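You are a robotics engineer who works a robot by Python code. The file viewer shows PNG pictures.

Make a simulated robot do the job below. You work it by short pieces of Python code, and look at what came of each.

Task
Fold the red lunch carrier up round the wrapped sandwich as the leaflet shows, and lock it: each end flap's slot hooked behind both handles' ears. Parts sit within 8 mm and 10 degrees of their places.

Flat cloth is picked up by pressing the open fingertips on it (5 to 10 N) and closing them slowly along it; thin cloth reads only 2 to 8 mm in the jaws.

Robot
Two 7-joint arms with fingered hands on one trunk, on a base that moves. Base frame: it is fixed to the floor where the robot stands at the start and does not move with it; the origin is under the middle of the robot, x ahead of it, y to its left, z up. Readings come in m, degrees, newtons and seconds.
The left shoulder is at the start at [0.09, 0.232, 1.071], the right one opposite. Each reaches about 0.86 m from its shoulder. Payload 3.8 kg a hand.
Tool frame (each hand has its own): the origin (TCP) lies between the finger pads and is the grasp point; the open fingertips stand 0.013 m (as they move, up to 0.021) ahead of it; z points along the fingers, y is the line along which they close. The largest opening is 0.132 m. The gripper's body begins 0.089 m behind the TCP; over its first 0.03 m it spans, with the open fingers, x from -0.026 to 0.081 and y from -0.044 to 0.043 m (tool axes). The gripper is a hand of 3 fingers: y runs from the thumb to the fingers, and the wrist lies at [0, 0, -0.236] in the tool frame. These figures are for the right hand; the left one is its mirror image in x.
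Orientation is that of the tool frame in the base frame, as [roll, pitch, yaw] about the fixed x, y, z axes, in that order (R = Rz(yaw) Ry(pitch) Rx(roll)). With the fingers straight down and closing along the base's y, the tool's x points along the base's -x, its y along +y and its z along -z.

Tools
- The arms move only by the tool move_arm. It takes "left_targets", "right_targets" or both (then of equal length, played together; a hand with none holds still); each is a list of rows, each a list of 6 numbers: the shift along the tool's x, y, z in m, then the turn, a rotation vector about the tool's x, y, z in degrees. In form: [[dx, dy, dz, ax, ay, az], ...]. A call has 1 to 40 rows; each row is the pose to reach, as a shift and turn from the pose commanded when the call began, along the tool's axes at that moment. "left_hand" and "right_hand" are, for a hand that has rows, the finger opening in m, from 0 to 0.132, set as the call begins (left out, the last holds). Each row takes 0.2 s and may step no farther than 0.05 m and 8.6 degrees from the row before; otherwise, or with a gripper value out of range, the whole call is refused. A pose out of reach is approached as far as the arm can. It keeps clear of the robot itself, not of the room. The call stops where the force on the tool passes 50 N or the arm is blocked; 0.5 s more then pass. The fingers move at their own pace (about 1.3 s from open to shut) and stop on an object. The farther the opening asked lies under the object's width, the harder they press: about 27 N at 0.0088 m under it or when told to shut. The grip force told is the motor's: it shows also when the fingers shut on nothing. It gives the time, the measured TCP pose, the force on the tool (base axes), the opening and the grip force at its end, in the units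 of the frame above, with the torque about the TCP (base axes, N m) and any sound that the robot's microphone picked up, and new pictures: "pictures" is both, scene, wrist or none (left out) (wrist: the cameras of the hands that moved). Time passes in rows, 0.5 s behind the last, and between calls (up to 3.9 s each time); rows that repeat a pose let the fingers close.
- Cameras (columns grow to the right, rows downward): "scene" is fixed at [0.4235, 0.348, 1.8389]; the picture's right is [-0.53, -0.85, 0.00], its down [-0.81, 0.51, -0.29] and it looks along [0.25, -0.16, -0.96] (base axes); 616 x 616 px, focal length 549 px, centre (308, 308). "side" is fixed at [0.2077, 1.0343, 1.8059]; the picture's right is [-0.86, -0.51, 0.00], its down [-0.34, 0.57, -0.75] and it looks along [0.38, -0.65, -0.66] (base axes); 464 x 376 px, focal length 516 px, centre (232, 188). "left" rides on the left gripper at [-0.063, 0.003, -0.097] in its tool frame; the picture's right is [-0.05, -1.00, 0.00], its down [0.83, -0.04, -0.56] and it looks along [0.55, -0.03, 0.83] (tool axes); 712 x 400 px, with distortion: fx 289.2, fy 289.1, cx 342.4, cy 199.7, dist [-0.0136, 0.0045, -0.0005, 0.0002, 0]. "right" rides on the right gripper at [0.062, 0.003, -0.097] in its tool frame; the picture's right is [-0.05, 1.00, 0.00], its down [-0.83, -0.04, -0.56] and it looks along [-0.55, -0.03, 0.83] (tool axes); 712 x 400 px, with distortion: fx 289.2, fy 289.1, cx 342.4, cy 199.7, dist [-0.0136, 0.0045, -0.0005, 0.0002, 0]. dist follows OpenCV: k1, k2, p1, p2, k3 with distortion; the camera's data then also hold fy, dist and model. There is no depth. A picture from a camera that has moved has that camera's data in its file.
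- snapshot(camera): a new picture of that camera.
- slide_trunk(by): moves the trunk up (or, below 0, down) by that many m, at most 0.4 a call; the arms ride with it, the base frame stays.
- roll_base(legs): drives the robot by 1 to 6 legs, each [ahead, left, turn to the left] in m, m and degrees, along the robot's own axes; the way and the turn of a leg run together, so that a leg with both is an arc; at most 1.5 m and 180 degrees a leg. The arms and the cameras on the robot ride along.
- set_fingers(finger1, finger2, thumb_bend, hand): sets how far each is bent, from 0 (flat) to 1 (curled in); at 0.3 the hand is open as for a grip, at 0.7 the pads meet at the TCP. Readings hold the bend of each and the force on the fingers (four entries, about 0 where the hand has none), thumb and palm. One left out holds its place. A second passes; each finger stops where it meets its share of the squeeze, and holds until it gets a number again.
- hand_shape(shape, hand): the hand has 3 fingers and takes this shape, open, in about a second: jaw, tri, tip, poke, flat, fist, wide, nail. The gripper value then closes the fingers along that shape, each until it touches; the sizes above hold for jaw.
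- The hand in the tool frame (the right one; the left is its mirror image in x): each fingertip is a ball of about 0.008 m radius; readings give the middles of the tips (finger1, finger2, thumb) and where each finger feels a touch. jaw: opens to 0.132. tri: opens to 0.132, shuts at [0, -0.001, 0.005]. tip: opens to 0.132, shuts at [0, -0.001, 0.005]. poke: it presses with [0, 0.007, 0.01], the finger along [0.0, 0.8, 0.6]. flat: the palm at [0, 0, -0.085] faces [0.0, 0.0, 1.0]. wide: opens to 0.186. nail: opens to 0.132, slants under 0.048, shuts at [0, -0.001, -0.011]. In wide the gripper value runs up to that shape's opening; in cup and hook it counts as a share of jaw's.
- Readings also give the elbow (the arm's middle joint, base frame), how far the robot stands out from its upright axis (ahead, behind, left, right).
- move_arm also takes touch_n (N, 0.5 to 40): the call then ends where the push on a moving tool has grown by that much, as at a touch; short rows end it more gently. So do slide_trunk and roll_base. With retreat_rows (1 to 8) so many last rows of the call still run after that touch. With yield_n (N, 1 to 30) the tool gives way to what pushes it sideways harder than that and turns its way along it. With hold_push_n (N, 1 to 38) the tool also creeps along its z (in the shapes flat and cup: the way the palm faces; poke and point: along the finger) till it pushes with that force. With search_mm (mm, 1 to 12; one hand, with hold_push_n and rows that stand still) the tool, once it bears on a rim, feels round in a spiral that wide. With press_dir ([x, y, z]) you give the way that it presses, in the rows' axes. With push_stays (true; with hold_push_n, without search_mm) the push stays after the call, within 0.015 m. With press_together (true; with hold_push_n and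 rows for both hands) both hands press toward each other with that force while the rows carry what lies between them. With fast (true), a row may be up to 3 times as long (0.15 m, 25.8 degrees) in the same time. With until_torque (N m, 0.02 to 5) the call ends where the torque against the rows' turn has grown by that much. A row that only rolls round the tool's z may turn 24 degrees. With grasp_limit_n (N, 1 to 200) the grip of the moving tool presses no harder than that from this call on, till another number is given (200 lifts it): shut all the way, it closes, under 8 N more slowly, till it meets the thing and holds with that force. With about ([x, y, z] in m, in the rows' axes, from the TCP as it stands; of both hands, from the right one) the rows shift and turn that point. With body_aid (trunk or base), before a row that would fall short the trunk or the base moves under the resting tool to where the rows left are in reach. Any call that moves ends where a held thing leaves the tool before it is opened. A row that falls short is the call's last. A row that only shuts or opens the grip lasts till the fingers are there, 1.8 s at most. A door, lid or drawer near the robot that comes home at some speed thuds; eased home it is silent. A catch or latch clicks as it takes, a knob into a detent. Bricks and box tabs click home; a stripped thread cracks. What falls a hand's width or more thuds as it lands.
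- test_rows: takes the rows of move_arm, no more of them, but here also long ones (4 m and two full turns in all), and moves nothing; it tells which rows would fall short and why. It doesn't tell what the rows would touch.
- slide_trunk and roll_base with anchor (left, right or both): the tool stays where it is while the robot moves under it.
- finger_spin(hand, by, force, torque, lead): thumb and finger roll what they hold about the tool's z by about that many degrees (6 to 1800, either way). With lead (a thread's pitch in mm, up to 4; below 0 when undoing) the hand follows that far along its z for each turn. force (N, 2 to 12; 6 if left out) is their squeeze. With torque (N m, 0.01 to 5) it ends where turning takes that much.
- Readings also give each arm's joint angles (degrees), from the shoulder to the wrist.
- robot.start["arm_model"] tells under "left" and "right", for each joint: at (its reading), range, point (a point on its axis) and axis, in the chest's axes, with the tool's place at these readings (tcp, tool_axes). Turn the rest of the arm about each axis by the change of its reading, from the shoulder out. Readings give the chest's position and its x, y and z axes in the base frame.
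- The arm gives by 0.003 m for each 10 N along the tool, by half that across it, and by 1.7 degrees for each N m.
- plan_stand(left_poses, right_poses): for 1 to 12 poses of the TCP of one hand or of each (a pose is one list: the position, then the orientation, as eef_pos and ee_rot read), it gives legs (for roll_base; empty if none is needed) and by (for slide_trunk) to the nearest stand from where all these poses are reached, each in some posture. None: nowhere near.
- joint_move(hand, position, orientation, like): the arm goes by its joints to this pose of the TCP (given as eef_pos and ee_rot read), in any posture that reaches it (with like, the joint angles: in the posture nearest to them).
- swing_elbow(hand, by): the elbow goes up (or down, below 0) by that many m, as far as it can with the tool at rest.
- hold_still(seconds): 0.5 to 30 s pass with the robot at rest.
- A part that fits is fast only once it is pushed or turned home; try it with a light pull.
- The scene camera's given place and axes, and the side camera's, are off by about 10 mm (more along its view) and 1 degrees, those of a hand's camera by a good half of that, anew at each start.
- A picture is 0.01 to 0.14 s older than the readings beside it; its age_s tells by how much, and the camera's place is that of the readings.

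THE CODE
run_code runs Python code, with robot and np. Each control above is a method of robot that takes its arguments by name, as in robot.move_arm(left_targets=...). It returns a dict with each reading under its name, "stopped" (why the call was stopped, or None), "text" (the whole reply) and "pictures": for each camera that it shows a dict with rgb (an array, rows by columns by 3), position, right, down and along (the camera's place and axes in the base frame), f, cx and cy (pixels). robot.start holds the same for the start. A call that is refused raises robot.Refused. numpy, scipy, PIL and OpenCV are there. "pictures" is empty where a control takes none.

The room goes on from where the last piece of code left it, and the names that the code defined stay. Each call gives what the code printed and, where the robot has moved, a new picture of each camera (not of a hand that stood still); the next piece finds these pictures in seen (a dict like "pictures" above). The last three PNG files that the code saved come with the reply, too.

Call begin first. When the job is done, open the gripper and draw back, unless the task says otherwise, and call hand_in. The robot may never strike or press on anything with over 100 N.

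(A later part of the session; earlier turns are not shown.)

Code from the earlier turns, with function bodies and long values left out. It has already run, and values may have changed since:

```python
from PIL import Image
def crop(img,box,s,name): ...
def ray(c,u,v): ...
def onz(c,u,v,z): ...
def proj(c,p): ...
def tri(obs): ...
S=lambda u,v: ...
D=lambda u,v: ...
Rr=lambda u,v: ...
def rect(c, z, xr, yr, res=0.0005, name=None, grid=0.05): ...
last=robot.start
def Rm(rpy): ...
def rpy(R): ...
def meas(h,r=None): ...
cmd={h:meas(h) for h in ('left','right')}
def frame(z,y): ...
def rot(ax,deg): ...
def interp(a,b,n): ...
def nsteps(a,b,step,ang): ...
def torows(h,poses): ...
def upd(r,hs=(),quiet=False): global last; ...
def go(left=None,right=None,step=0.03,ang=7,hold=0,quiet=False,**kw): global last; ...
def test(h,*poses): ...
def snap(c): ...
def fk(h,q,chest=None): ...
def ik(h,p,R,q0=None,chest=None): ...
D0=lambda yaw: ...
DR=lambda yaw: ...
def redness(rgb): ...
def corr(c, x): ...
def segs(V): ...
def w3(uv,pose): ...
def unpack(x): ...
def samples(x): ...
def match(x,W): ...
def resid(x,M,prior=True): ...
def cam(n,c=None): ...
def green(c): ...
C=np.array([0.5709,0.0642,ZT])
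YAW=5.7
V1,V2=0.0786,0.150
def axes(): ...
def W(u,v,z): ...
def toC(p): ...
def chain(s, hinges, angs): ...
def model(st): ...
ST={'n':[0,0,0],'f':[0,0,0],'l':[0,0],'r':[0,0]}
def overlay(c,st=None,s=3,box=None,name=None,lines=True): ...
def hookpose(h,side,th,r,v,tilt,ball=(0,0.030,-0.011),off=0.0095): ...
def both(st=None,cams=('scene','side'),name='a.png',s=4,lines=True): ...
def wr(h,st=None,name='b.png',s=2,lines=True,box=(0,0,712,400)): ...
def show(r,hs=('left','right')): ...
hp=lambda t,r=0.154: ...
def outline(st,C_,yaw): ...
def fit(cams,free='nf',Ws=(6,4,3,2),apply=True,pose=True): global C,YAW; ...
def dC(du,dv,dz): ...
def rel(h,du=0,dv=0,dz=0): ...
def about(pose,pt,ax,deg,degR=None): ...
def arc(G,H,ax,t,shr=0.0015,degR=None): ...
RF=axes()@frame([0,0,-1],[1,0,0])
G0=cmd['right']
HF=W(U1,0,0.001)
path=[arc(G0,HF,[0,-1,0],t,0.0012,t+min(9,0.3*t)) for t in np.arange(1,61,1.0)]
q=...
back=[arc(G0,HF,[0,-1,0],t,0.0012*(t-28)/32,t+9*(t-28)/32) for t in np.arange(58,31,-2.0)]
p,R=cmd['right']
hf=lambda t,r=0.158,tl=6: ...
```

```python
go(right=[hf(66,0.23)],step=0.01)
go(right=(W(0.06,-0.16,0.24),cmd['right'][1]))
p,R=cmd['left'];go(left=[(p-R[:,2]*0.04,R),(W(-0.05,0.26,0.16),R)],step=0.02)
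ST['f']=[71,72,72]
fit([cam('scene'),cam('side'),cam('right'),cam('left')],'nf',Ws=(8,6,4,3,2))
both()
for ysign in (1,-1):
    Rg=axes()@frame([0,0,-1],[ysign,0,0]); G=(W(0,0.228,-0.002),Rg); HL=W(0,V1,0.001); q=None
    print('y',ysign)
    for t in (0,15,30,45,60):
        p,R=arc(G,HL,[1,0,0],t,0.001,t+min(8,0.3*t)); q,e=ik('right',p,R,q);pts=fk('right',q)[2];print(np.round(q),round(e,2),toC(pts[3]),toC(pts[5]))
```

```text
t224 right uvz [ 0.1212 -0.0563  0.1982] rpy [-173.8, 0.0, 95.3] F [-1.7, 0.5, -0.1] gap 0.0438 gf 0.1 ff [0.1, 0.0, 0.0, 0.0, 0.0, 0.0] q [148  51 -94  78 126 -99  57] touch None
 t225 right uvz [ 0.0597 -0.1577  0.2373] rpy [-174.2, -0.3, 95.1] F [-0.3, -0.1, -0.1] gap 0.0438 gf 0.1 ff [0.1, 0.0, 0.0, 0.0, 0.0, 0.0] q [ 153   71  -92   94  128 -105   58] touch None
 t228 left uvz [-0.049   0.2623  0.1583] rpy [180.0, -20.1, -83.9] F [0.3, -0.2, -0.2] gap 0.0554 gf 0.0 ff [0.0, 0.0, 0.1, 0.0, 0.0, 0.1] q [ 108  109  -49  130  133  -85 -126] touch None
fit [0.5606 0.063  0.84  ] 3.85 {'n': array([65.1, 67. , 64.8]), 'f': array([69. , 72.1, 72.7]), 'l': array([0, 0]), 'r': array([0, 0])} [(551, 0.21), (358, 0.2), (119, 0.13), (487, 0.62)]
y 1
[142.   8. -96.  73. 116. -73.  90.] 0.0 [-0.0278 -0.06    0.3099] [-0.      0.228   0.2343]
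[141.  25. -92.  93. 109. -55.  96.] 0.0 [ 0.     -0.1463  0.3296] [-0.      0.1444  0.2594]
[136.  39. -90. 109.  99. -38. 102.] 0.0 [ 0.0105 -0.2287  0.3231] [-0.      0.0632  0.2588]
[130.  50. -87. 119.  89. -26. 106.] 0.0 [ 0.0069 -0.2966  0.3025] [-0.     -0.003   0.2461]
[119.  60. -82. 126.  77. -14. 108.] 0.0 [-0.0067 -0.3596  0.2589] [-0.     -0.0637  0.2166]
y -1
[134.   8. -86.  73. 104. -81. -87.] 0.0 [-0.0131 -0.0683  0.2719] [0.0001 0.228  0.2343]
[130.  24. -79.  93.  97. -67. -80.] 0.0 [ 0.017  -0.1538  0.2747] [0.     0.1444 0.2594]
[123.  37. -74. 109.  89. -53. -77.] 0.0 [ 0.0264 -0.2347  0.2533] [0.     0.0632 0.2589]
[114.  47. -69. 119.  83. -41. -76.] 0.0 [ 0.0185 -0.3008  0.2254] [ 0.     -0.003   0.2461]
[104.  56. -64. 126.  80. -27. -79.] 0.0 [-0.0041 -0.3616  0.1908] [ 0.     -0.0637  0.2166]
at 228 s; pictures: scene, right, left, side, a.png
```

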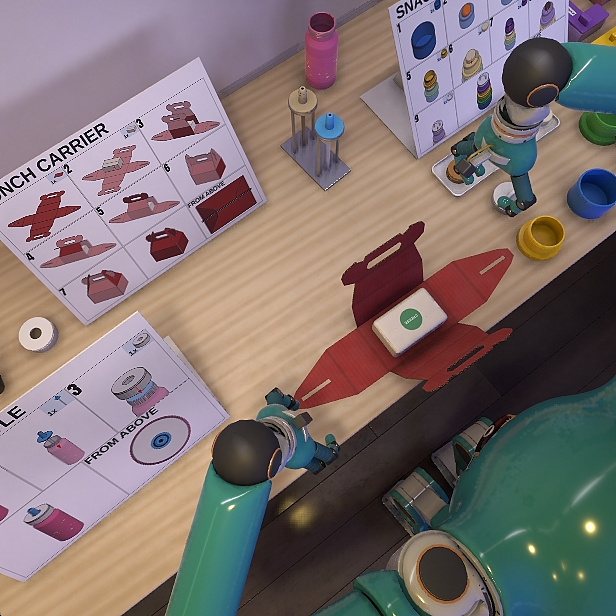

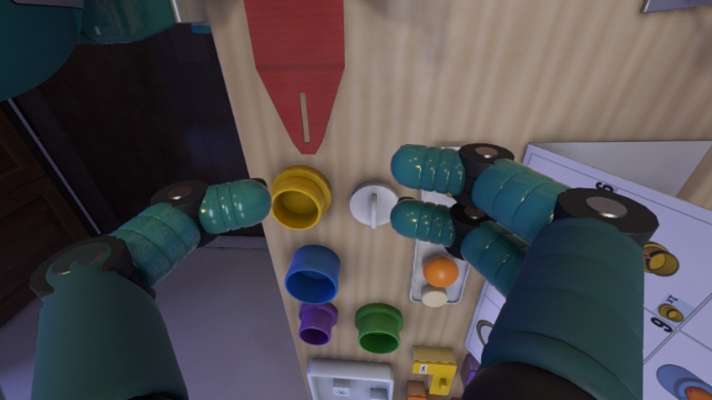

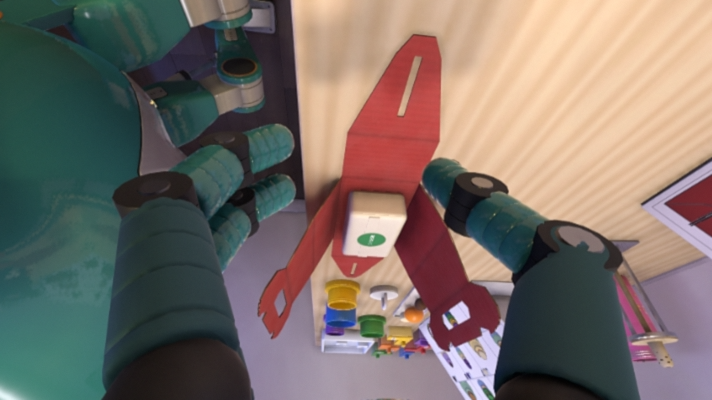

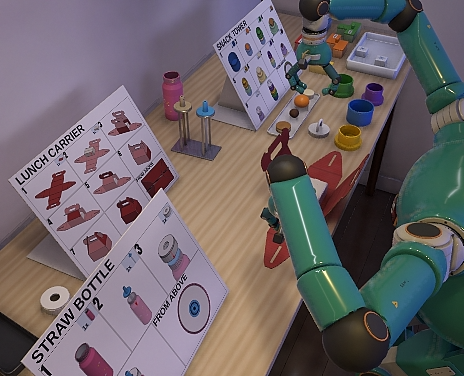

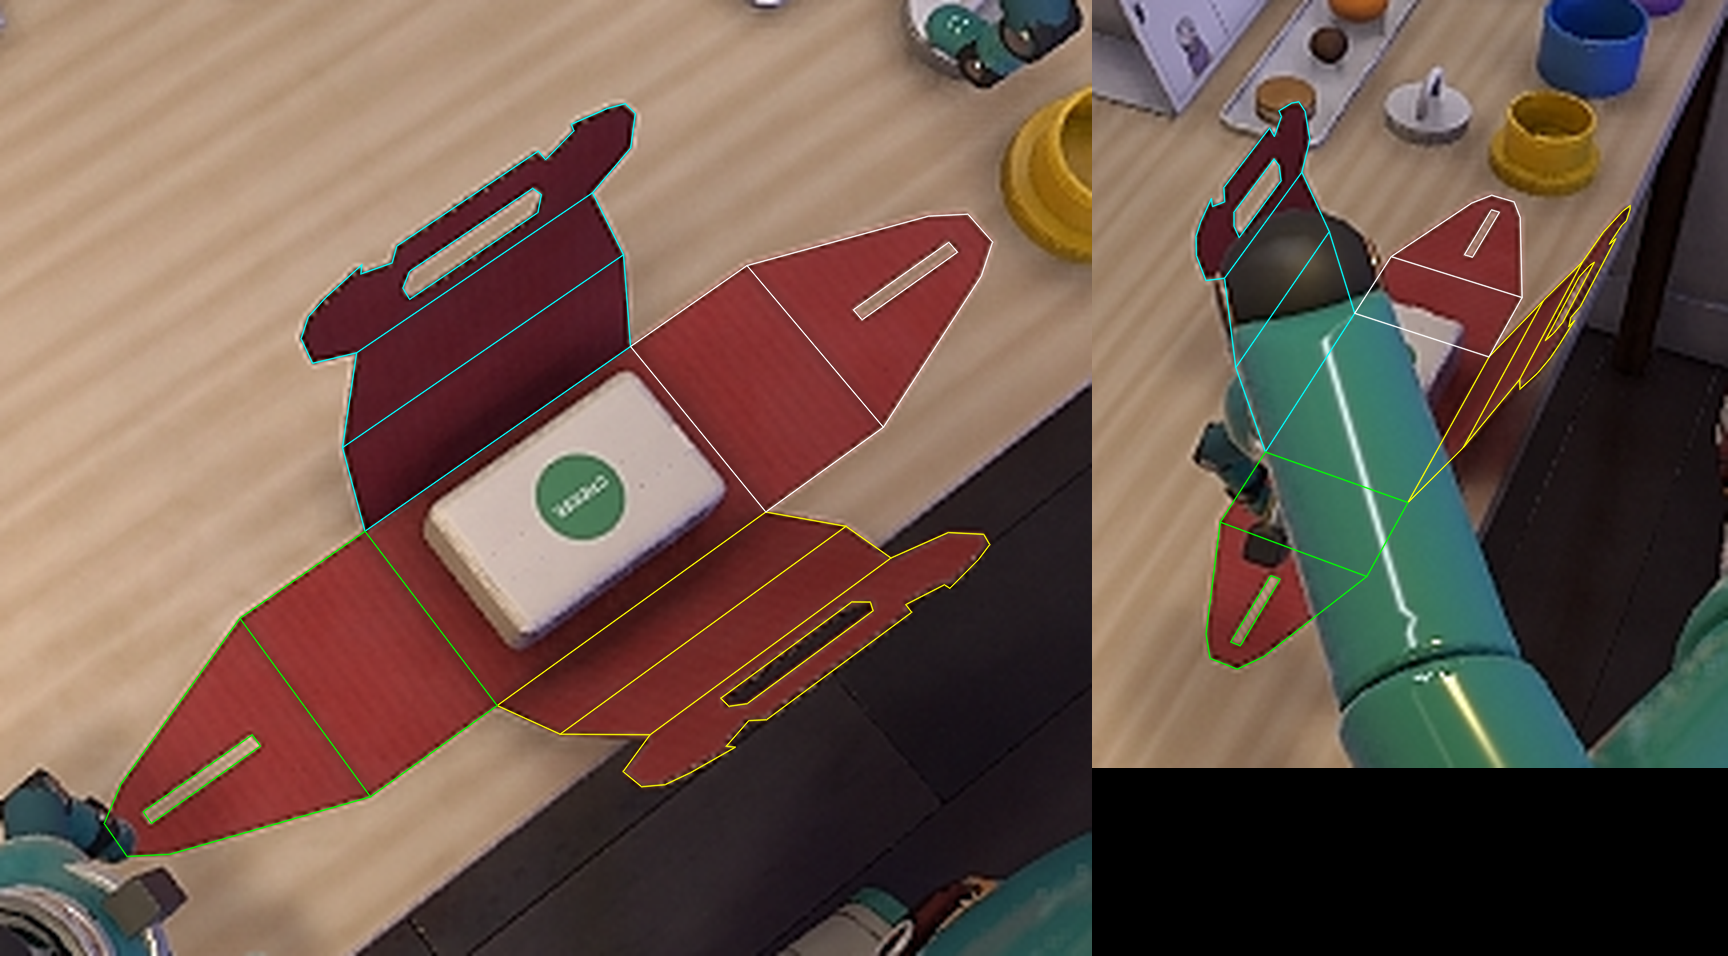

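```python
RPL=axes()@frame([0.45,0,-0.9],[0,-1,0])
test('left',(W(-0.08,0.36,0.24),D0(-30)),(W(-0.08,0.46,0.24),RPL))
go(left=[(W(-0.08,0.36,0.24),rot([0,1,0],-15)@D0(-35)),(W(-0.08,0.46,0.24),RPL)])
Rg=axes()@frame([0,0,-1],[1,0,0])
test('right',(W(0,0.0,0.24),Rg),(W(0.003,0.228,0.2),Rg),(W(0.003,0.228,0.0),Rg))
```

```text
every row is in reach
left fingertips at the last pose, as now bent (base frame): [[0.444, 0.483, 1.068], [0.466, 0.484, 1.079], [0.45, 0.555, 1.074]]
 t231 left uvz [-0.0807  0.4636  0.2385] rpy [179.3, -26.9, 4.1] F [0.3, -0.5, 0.1] gap 0.0554 gf 0.1 ff [0.0, 0.0, 0.1, 0.1, 0.0, 0.1] q [123 141 -56 124 120 -92 -71] touch None
every row is in reach
right fingertips at the last pose, as now bent (base frame): [[0.578, 0.305, 0.849], [0.581, 0.282, 0.849], [0.518, 0.289, 0.85]]
at 231 s; pictures: scene, left, side
```

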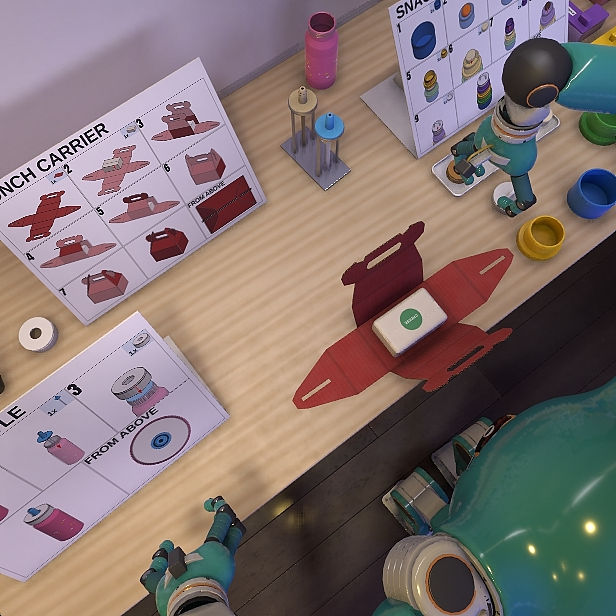

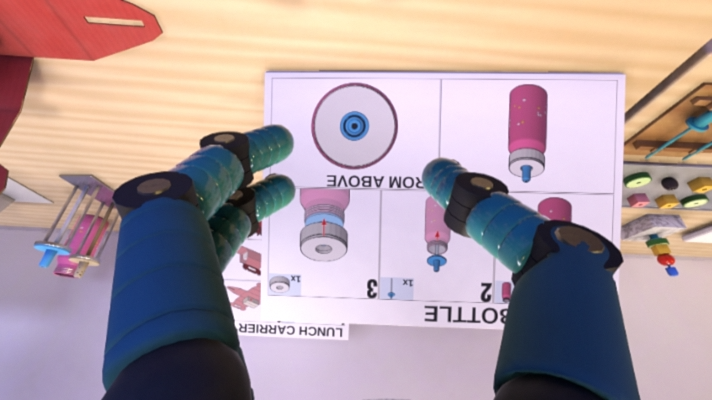

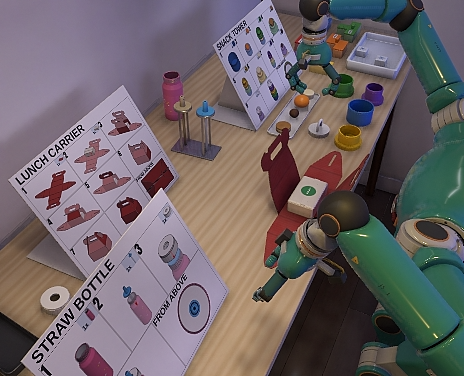

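```python
go(right=[(W(0,0.0,0.24),Rg),(W(0.003,0.228,0.2),Rg),(W(0.003,0.228,0.08),Rg)],right_hand=0.047)
print(toC(last['right_elbow']),last['right_fingertips'])
go(right=(W(0.003,0.228,0.008),Rg),step=0.012)
print(toC(last['right_elbow']))
wr('right')
```

```text
t235 right uvz [0.0028 0.2286 0.0778] rpy [-179.8, -0.2, 93.8] F [0.0, 0.2, -0.6] gap 0.0482 gf 0.0 ff [0.1, 0.1, 0.0, 0.0, 0.0, 0.0] q [148  11 -91  69 121 -81  87] touch None
[-0.0396 -0.0655  0.3437] [[0.0121, 0.0307, -0.0102], [-0.0122, 0.0325, -0.0108], [0.0008, -0.0322, -0.0121]]
 t237 right uvz [0.0026 0.2299 0.0046] rpy [179.7, 0.2, 93.7] F [-0.6, 0.4, 0.4] gap 0.0482 gf 0.0 ff [0.1, 0.0, 0.0, 0.1, 0.0, 0.0] q [142   8 -95  72 116 -74  90] touch None
[-0.0302 -0.0599  0.3124]
at 237 s; pictures: scene, right, side, b.png
```

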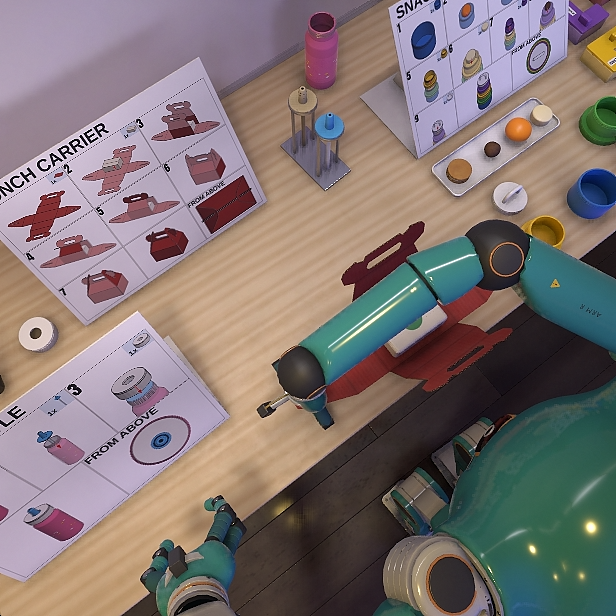

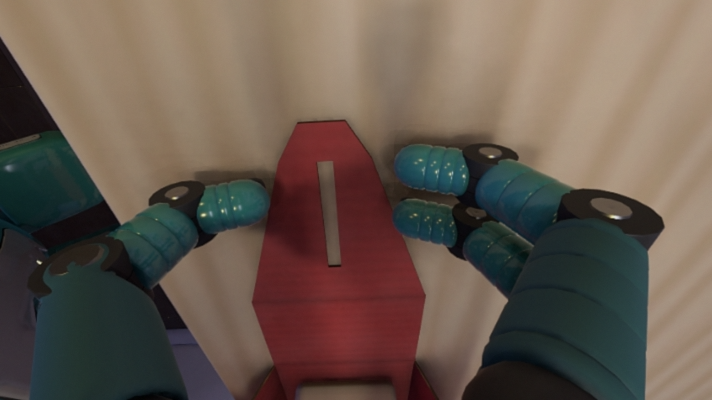

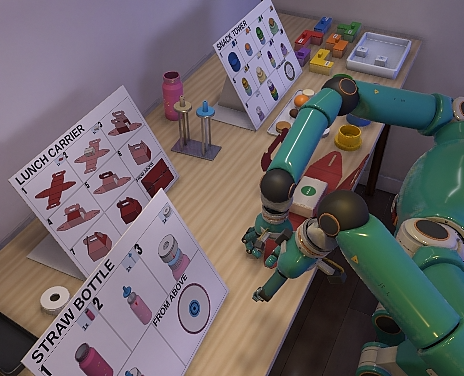

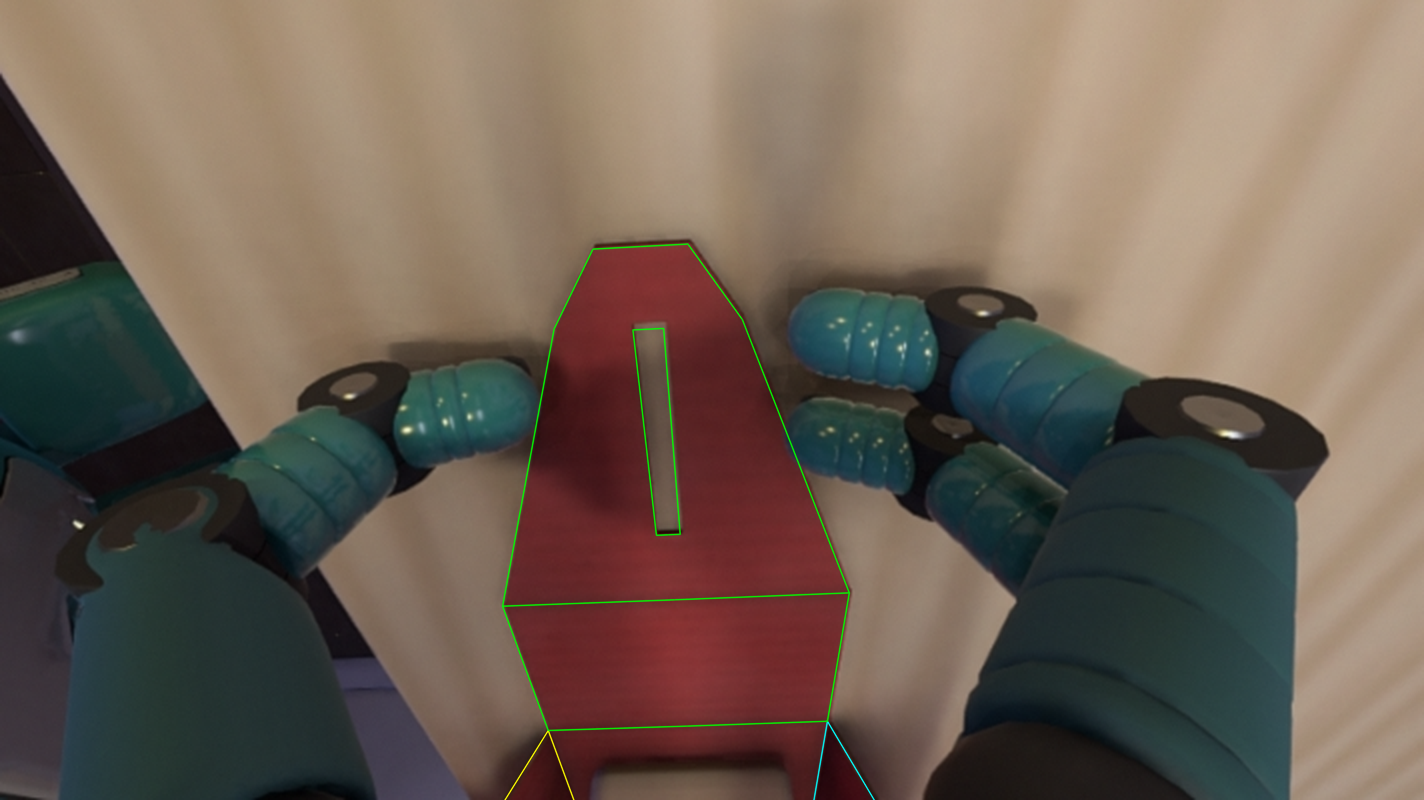

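```python
r=go(right=(W(0.003,0.227,-0.005),Rg),step=0.0015,touch_n=2.5)
r=go(right=cmd['right'],hold=6,hold_push_n=4)
r=go(right=cmd['right'],hold=8,right_hand=0.0,grasp_limit_n=12,hold_push_n=4);print(r['right_fingertips'])
wr('right',name='a.png')
G0=cmd['right'];HL=W(0,V1,0.001)
path=[arc(G0,HL,[1,0,0],t,0.0008,t+min(6,0.2*t)) for t in np.arange(1,67,1.0)]
r=go(right=path[:12],step=0.007)
wr('right',{**ST,'l':[10,14]})
```

```text
STOPPED: stopped in row 8 (right hand): the force on the tool changed by as much as was asked; the commanded pose now lies on the row's line, as far along as the tool got
 t239 right uvz [ 0.003   0.2275 -0.0022] rpy [179.8, 0.2, 93.7] F [0.5, -0.9, 1.1] gap 0.0451 gf 0.0 ff [0.0, 0.0, 0.1, 0.0, 1.3, 0.1] q [141   8 -95  72 115 -74  90] touch [None, None, [-0.0056, -0.0263, -0.0028]]
 t240 right uvz [ 0.0035  0.2273 -0.0025] rpy [180.0, 0.0, 93.7] F [0.1, -1.2, 4.0] gap 0.048 gf 0.0 ff [0.0, 0.1, 0.0, 0.0, 3.9, 0.0] q [141   8 -95  72 115 -74  90] touch [None, None, [-0.0047, -0.0275, -0.0031]]
 t243 right uvz [ 0.0032  0.2275 -0.0031] rpy [179.9, 0.0, 93.7] F [-0.2, 0.4, 4.6] gap 0.0254 gf 9.8 ff [0.5, 1.4, 0.0, 0.0, 3.9, 0.0] q [141   8 -96  72 115 -74  90] touch [[0.0067, 0.0113, -0.005], [-0.0163, 0.019, -0.0043], [0.0002, -0.0175, -0.0053]]
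[[0.0118, 0.0157, -0.0121], [-0.0115, 0.0236, -0.0124], [-0.0004, -0.0181, -0.0139]]
STOPPED: stopped in row 5 (right hand): the held thing left the tool; the commanded pose is now the measured one
 t244 right uvz [0.0038 0.2277 0.002 ] rpy [-179.6, -3.4, 93.8] F [0.0, -0.1, 0.3] gap 0.0071 gf 11.8 ff [0.0, 0.1, 0.1, 0.1, 0.0, 0.1] q [140  11 -94  76 114 -71  91] touch None
at 244 s; pictures: scene, right, side, a.png, b.png
```

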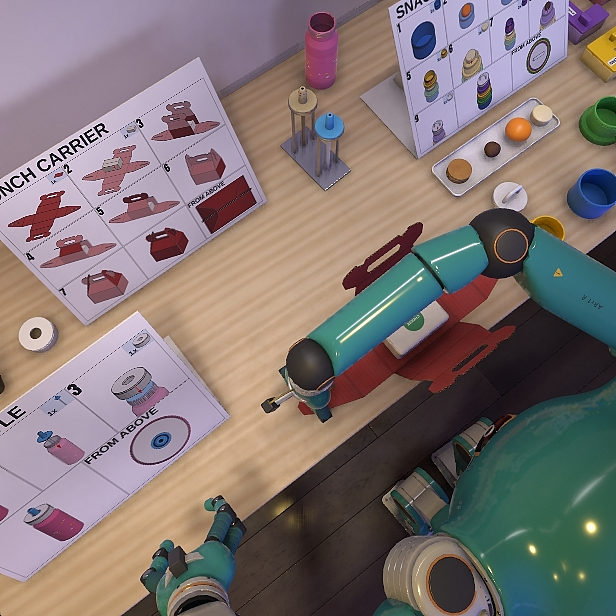

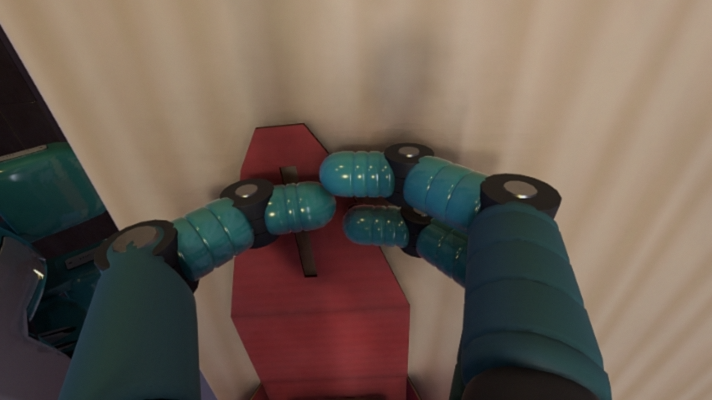

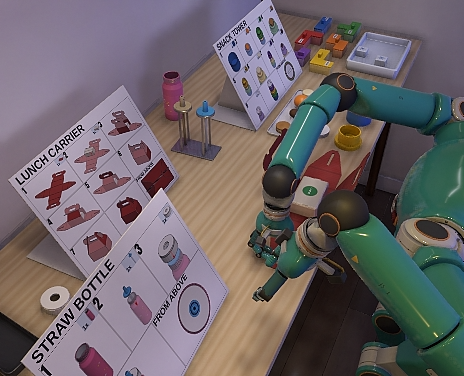

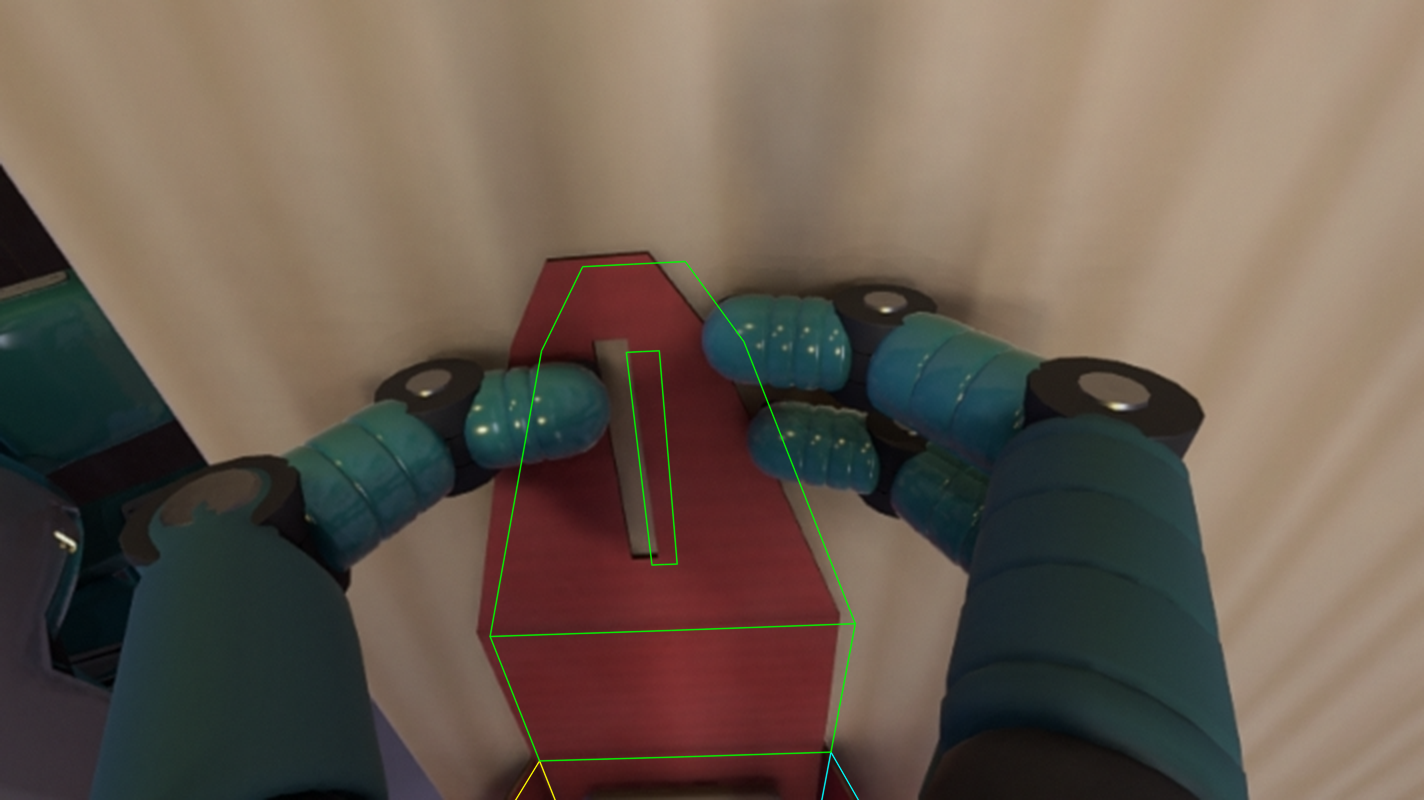

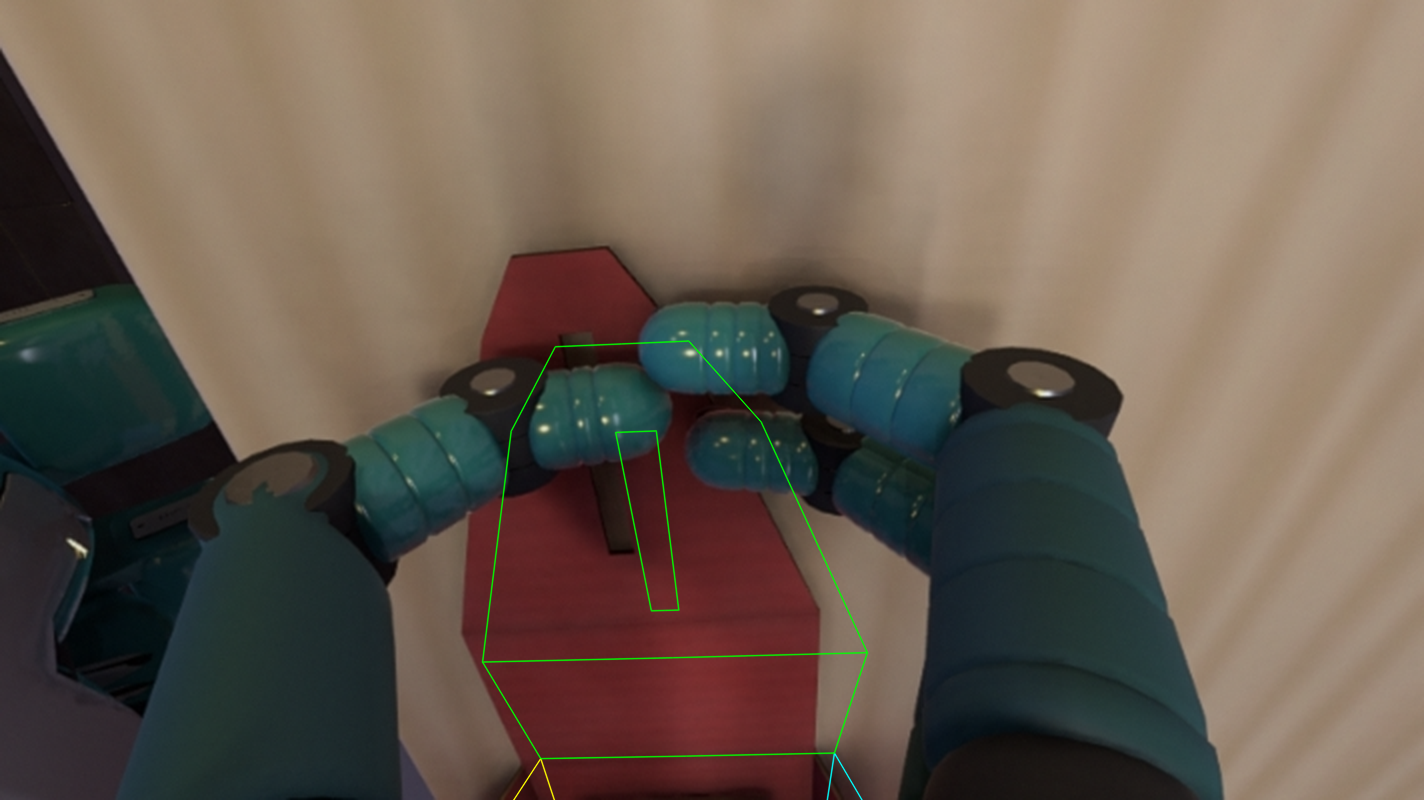

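```python
go(right=rel('right',0,0,0.02),step=0.006)
go(right=rel('right',0,0,0.01),right_hand=0.047,hold=4)
C=C+dC(-0.006,0,0);YAW+=1.5
fit([cam('scene'),cam('side'),cam('right')],'nf',Ws=(8,6,4,3,2))
Rg=axes()@frame([0,0,-1],[1,0,0])
go(right=(W(0.002,0.234,0.006),Rg),step=0.008,hold=2)
wr('right');print(last['right_fingertips'])
```

```text
t245 right uvz [0.0042 0.2277 0.0226] rpy [-179.6, -3.4, 93.8] F [0.7, 0.1, 0.8] gap 0.0003 gf 12.3 ff [0.0, 0.0, 0.0, 0.0, 0.0, 0.0] q [142  12 -93  76 115 -73  90] touch None
 t247 right uvz [0.0033 0.2271 0.0341] rpy [-179.6, -3.4, 93.8] F [-0.7, -0.3, 0.6] gap 0.0483 gf 0.0 ff [0.0, 0.0, 0.0, 0.1, 0.1, 0.0] q [142  12 -92  75 115 -74  90] touch None
fit [0.5576 0.0614 0.84  ] 6.37 {'n': array([64.8, 66.8, 65. ]), 'f': array([70.3, 70.8, 72.4]), 'l': array([0, 0]), 'r': array([0, 0])} [(335, 0.25), (217, 0.23), (131, 0.13)]
 t248 right uvz [0.0018 0.235  0.0078] rpy [-180.0, -0.2, 96.2] F [0.0, 0.3, -0.3] gap 0.0483 gf 0.1 ff [0.0, 0.0, 0.0, 0.0, 0.1, 0.0] q [142   8 -93  74 114 -75  90] touch None
[[0.0124, 0.0319, -0.0111], [-0.0124, 0.032, -0.0103], [0.0, -0.0327, -0.012]]
at 248 s; pictures: scene, right, side, b.png
```

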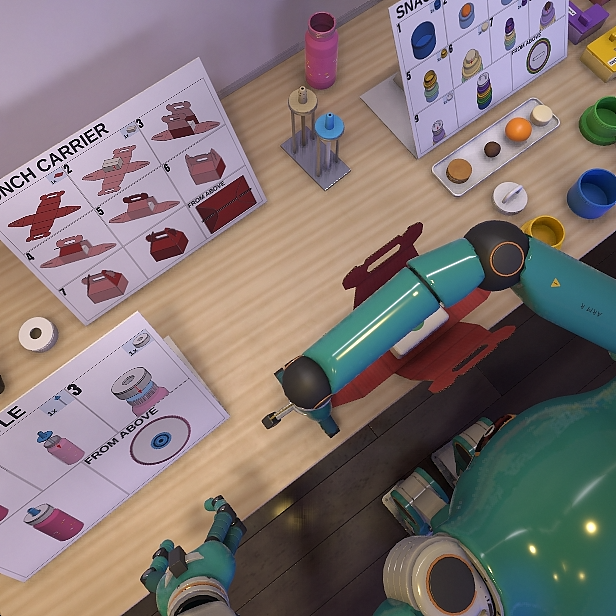

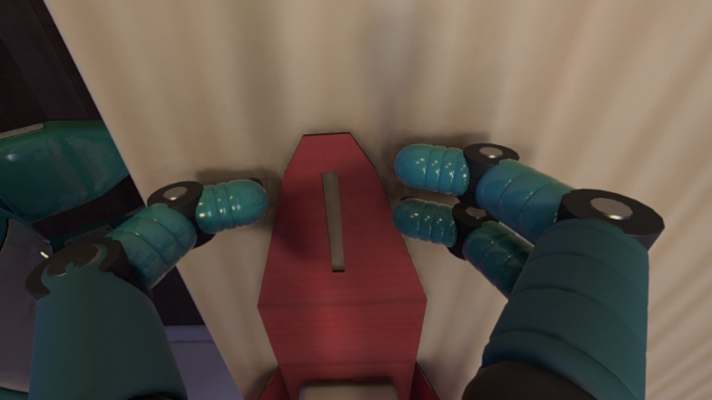

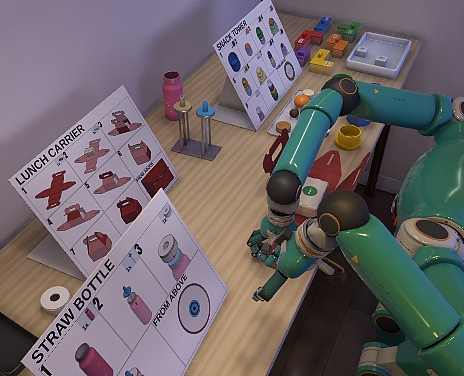

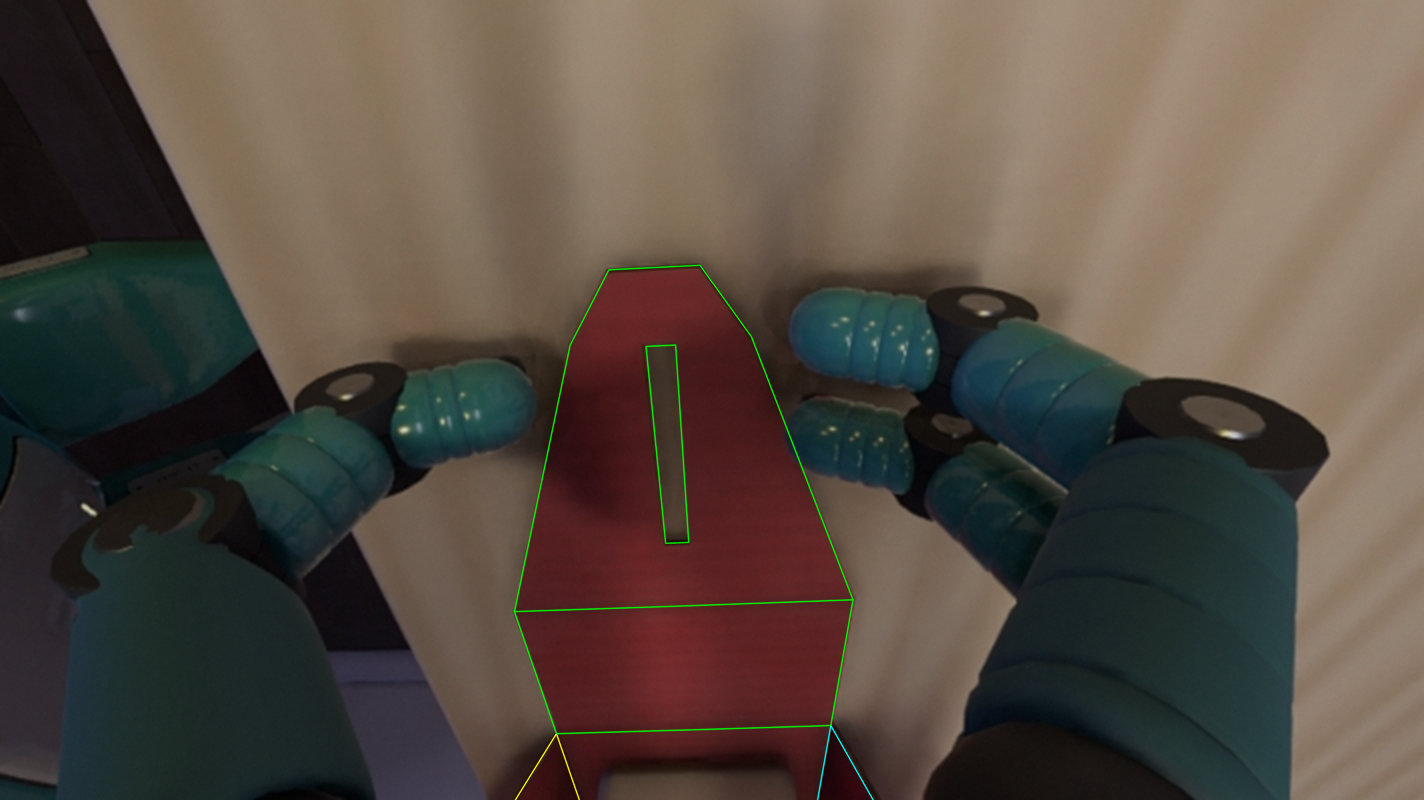

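```python
r=go(right=(W(0.002,0.2335,-0.006),Rg),step=0.0015,touch_n=2.5)
r=go(right=cmd['right'],hold=6,hold_push_n=4)
r=go(right=cmd['right'],hold=8,right_hand=0.0,grasp_limit_n=10,hold_push_n=4);print(r['right_fingertips'])
wr('right',name='a.png')
```

```text
STOPPED: stopped in row 9 (right hand): the force on the tool changed by as much as was asked; the commanded pose now lies on the row's line, as far along as the tool got
 t250 right uvz [ 0.0023  0.2331 -0.0029] rpy [179.9, -0.2, 96.2] F [0.4, -0.4, 0.5] gap 0.0483 gf 0.0 ff [0.1, 0.1, 0.1, 0.1, 0.0, 0.0] q [141   7 -95  74 114 -73  90] touch None
 t252 right uvz [ 0.0021  0.2331 -0.0022] rpy [179.6, -0.2, 96.0] F [-0.3, -0.5, 4.5] gap 0.0477 gf 0.1 ff [2.3, 2.2, 0.0, 0.1, 0.0, 0.0] q [141   7 -95  74 114 -73  90] touch [[0.0111, 0.0273, -0.0031], [-0.0126, 0.0269, -0.0031], None]
 t254 right uvz [ 0.002   0.2345 -0.0031] rpy [180.0, -0.1, 96.3] F [-0.6, 0.3, 4.6] gap 0.0327 gf 5.2 ff [2.4, 5.7, 0.0, 0.0, 7.8, 0.1] q [141   7 -95  74 114 -73  90] touch [[0.0089, 0.0147, -0.005], [-0.0141, 0.0224, -0.0038], [-0.0012, -0.0244, -0.0035]]
[[0.0123, 0.0178, -0.0099], [-0.013, 0.0279, -0.0108], [-0.0006, -0.0287, -0.0119]]
at 254 s; pictures: scene, right, side, a.png
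```

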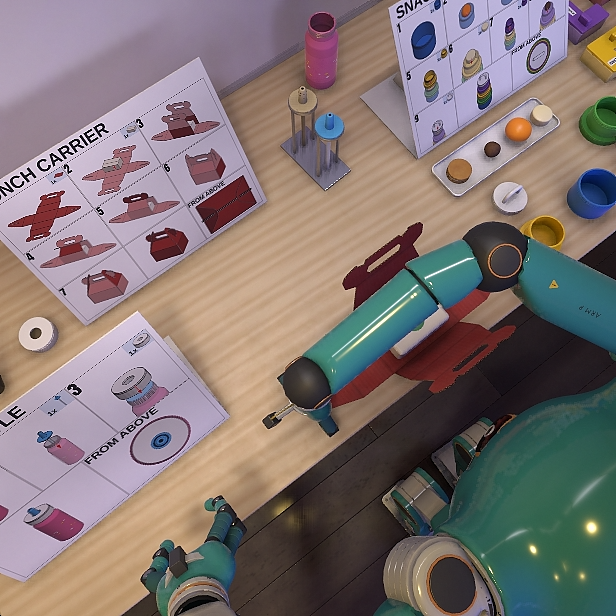

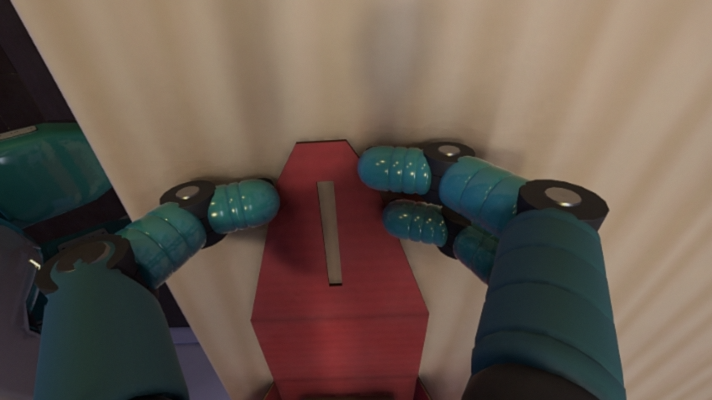

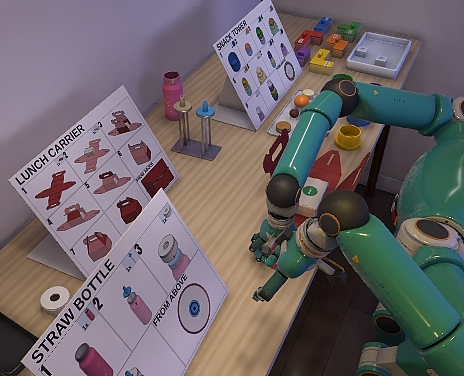

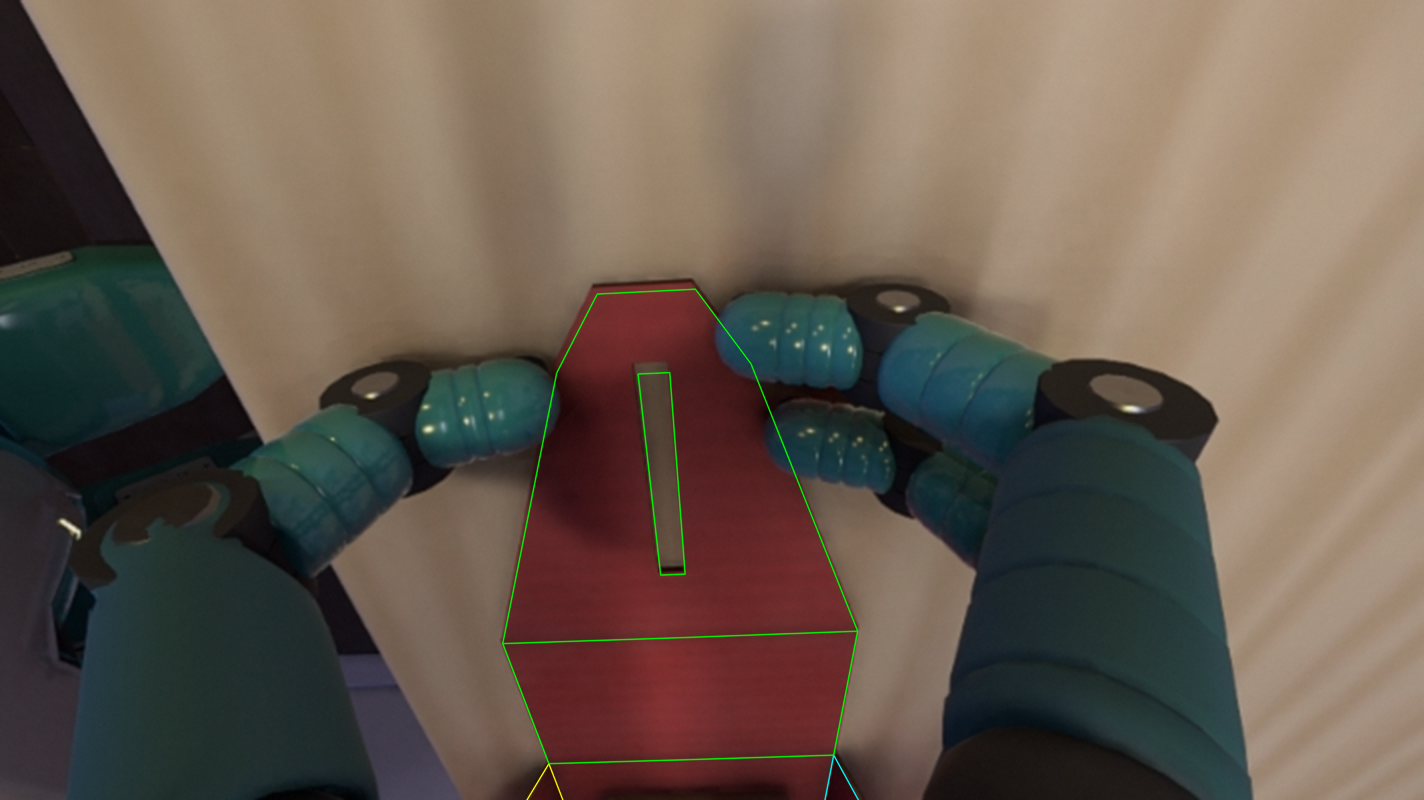

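```python
G0=cmd['right'];HL=W(0,V1,0.001)
path=[arc(G0,HL,[1,0,0],t,0.0008,t+min(6,0.2*t)) for t in np.arange(1,67,1.0)]
ims=[]
for i in range(0,60,10):
    r=go(right=path[i:i+10],step=0.007)
    ims.append(snap('right')['rgb'][60:400,160:540])
    if r['stopped']: break
Image.fromarray(np.hstack(ims)).save('a.png')
```

```text
t256 right uvz [0.0026 0.2326 0.0223] rpy [179.8, -11.8, 96.3] F [-0.6, -0.6, 0.2] gap 0.0319 gf 4.9 ff [2.7, 4.7, 0.1, 0.1, 7.3, 0.1] q [140  18 -92  86 110 -63  94] touch [[0.0075, 0.0147, -0.0044], [-0.0146, 0.0234, -0.0033], [-0.0026, -0.0231, -0.0053]]
 t259 right uvz [0.001  0.2264 0.0477] rpy [179.7, -23.7, 96.5] F [0.3, 0.4, 0.3] gap 0.0319 gf 5.2 ff [3.1, 5.6, 0.1, 0.0, 7.8, 0.1] q [139  27 -90  98 106 -52  97] touch [[0.0073, 0.015, -0.0039], [-0.0143, 0.0231, -0.0037], [-0.003, -0.0227, -0.0044]]
 t261 right uvz [0.0009 0.2149 0.0734] rpy [179.6, -35.9, 96.8] F [0.0, 0.6, 0.7] gap 0.0318 gf 4.7 ff [2.8, 5.4, 0.0, 0.1, 7.8, 0.0] q [135  37 -88 108 100 -42 100] touch [[0.0068, 0.0146, -0.003], [-0.0138, 0.0235, -0.0037], [-0.0022, -0.0223, -0.0038]]
 t263 right uvz [0.0016 0.1982 0.0955] rpy [179.8, -46.2, 96.7] F [0.4, 0.3, -0.7] gap 0.0311 gf 5.1 ff [3.9, 6.9, 0.0, 0.0, 10.5, 0.0] q [132  45 -87 115  96 -32 101] touch [[0.0071, 0.0155, -0.0022], [-0.0141, 0.0231, -0.0042], [-0.0039, -0.0228, -0.0039]]
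 t266 right uvz [0.0016 0.1804 0.1151] rpy [179.6, -55.7, 96.7] F [0.3, -0.8, -0.4] gap 0.0314 gf 4.9 ff [3.1, 6.9, 0.0, 0.0, 10.6, 0.1] q [128  52 -85 121  91 -24 101] touch [[0.0081, 0.0138, -0.0035], [-0.0135, 0.0227, -0.0038], [-0.0033, -0.0233, -0.0045]]
 t268 right uvz [0.0012 0.159  0.1323] rpy [179.2, -65.8, 96.9] F [0.3, 0.8, 0.4] gap 0.0314 gf 4.9 ff [3.8, 6.6, 0.0, 0.0, 11.2, 0.0] q [121  59 -83 126  88 -15  98] touch [[0.0089, 0.014, -0.0043], [-0.014, 0.0231, -0.0037], [-0.0032, -0.0232, -0.0039]]
at 268 s; pictures: scene, right, side
```

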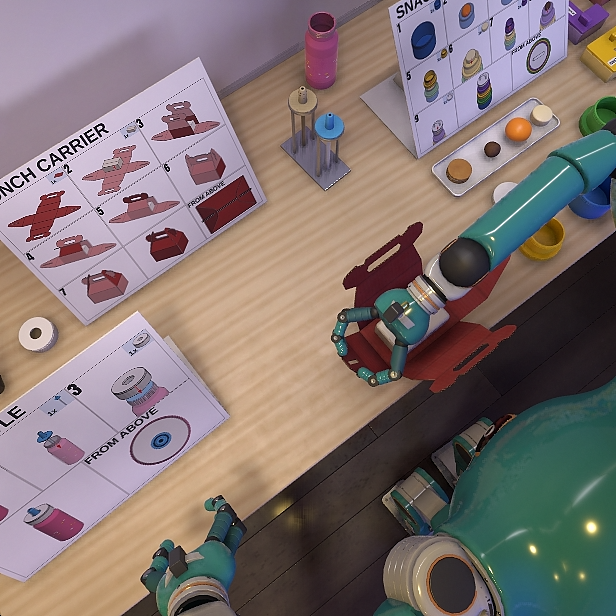

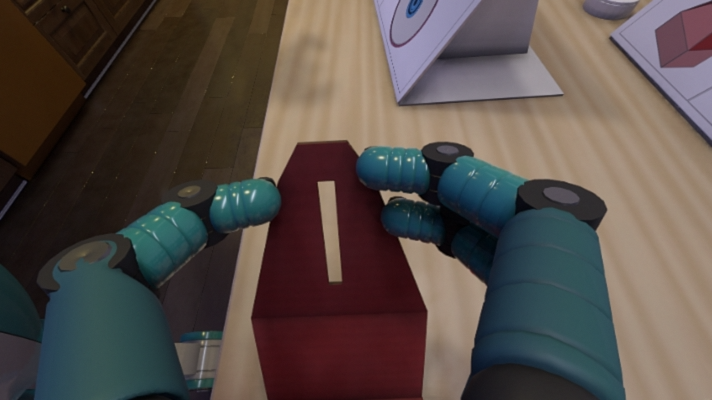

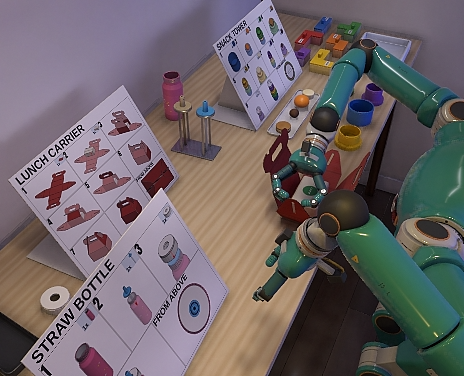

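```python
back=[arc(G0,HL,[1,0,0],t,0.0008*(t-28)/32,t+6*(t-28)/32) for t in np.arange(58,29,-2.0)]
go(right=back,step=0.007)
go(right=cmd['right'],right_hand=0.047,hold=4)
p,R=cmd['right'];go(right=(p-R[:,2]*0.05,R),step=0.01)
go(right=[(W(0,0.15,0.24),Rg),(W(0.0,-0.1,0.26),Rg)])
ST['l']=[24,24]
fit([cam('scene'),cam('side'),cam('right')],'nfl',Ws=(10,8,6,4,3,2))
both()
RPR=axes()@frame([0.45,0,-0.9],[0,1,0])
test('right',(W(-0.05,-0.25,0.26),rot([0,1,0],-15)@DR(-35)),(W(-0.10,-0.44,0.24),RPR))
Rg=axes()@frame([0,0,-1],[1,0,0])
G=(W(0,-0.2335,-0.002),Rg); HR=W(0,-V1,0.001); q=[140,10,-95,72,116,-74,90]
for t in (0,15,30,45,60):
    p,R=arc(G,HR,[-1,0,0],t,0.001,t+min(6,0.2*t)); q,e=ik('left',p,R,q);pts=fk('left',q)[2];print(np.round(q),round(e,2),toC(pts[3]),toC(pts[5]))
```

```text
t271 right uvz [0.0014 0.2167 0.0746] rpy [179.8, -30.4, 96.5] F [0.6, 0.4, 0.0] gap 0.0316 gf 5.6 ff [3.4, 7.2, 0.0, 0.0, 9.2, 0.0] q [139  34 -88 104 105 -47  98] touch [[0.0083, 0.0143, -0.0049], [-0.0158, 0.0231, -0.0041], [-0.0028, -0.0232, -0.0044]]
 t273 right uvz [0.0014 0.2166 0.0747] rpy [179.8, -30.4, 96.5] F [-0.2, -0.3, 0.5] gap 0.0479 gf 0.1 ff [0.1, 0.1, 0.1, 0.1, 0.1, 0.1] q [139  34 -88 104 105 -47  98] touch None
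 t275 right uvz [0.0006 0.1892 0.117 ] rpy [179.8, -30.4, 96.5] F [0.8, -0.4, -0.6] gap 0.0479 gf 0.0 ff [0.0, 0.0, 0.0, 0.0, 0.1, 0.0] q [140  40 -84 106 110 -52  95] touch None
 t278 right uvz [-0.0041 -0.1016  0.259 ] rpy [179.8, -0.1, 96.5] F [0.4, 0.8, -0.4] gap 0.0479 gf 0.0 ff [0.1, 0.0, 0.0, 0.0, 0.0, 0.0] q [ 150   69  -75  107  129 -105   77] touch None
fit [0.5553 0.0606 0.84  ] 6.45 {'n': array([65.1, 66. , 65.7]), 'f': array([69.9, 70.3, 72.2]), 'l': array([26. , 27.6]), 'r': array([0, 0])} [(562, 0.23), (389, 0.21), (222, 0.27)]
every row is in reach
right fingertips at the last pose, as now bent (base frame): [[0.485, -0.359, 1.083], [0.507, -0.357, 1.093], [0.502, -0.422, 1.089]]
[141.  -4. -94.  55. 116. -78.  85.] 0.0 [-0.052   0.0565  0.2856] [ 0.0001 -0.2335  0.2343]
[140.  14. -90.  80. 110. -60.  94.] 0.0 [-0.009   0.1386  0.3164] [ 0.0001 -0.1555  0.2628]
[136.  28. -87.  99. 100. -43. 102.] 0.0 [0.0137 0.2197 0.3186] [ 0.0001 -0.0745  0.2666]
[131.  39. -85. 111.  88. -30. 109.] 0.0 [0.0208 0.289  0.3017] [ 0.0002 -0.0059  0.2565]
[118.  49. -77. 121.  71. -22. 115.] 0.0 [0.0183 0.3556 0.2477] [0.0002 0.0577 0.229 ]
at 278 s; pictures: scene, right, side, a.png
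```

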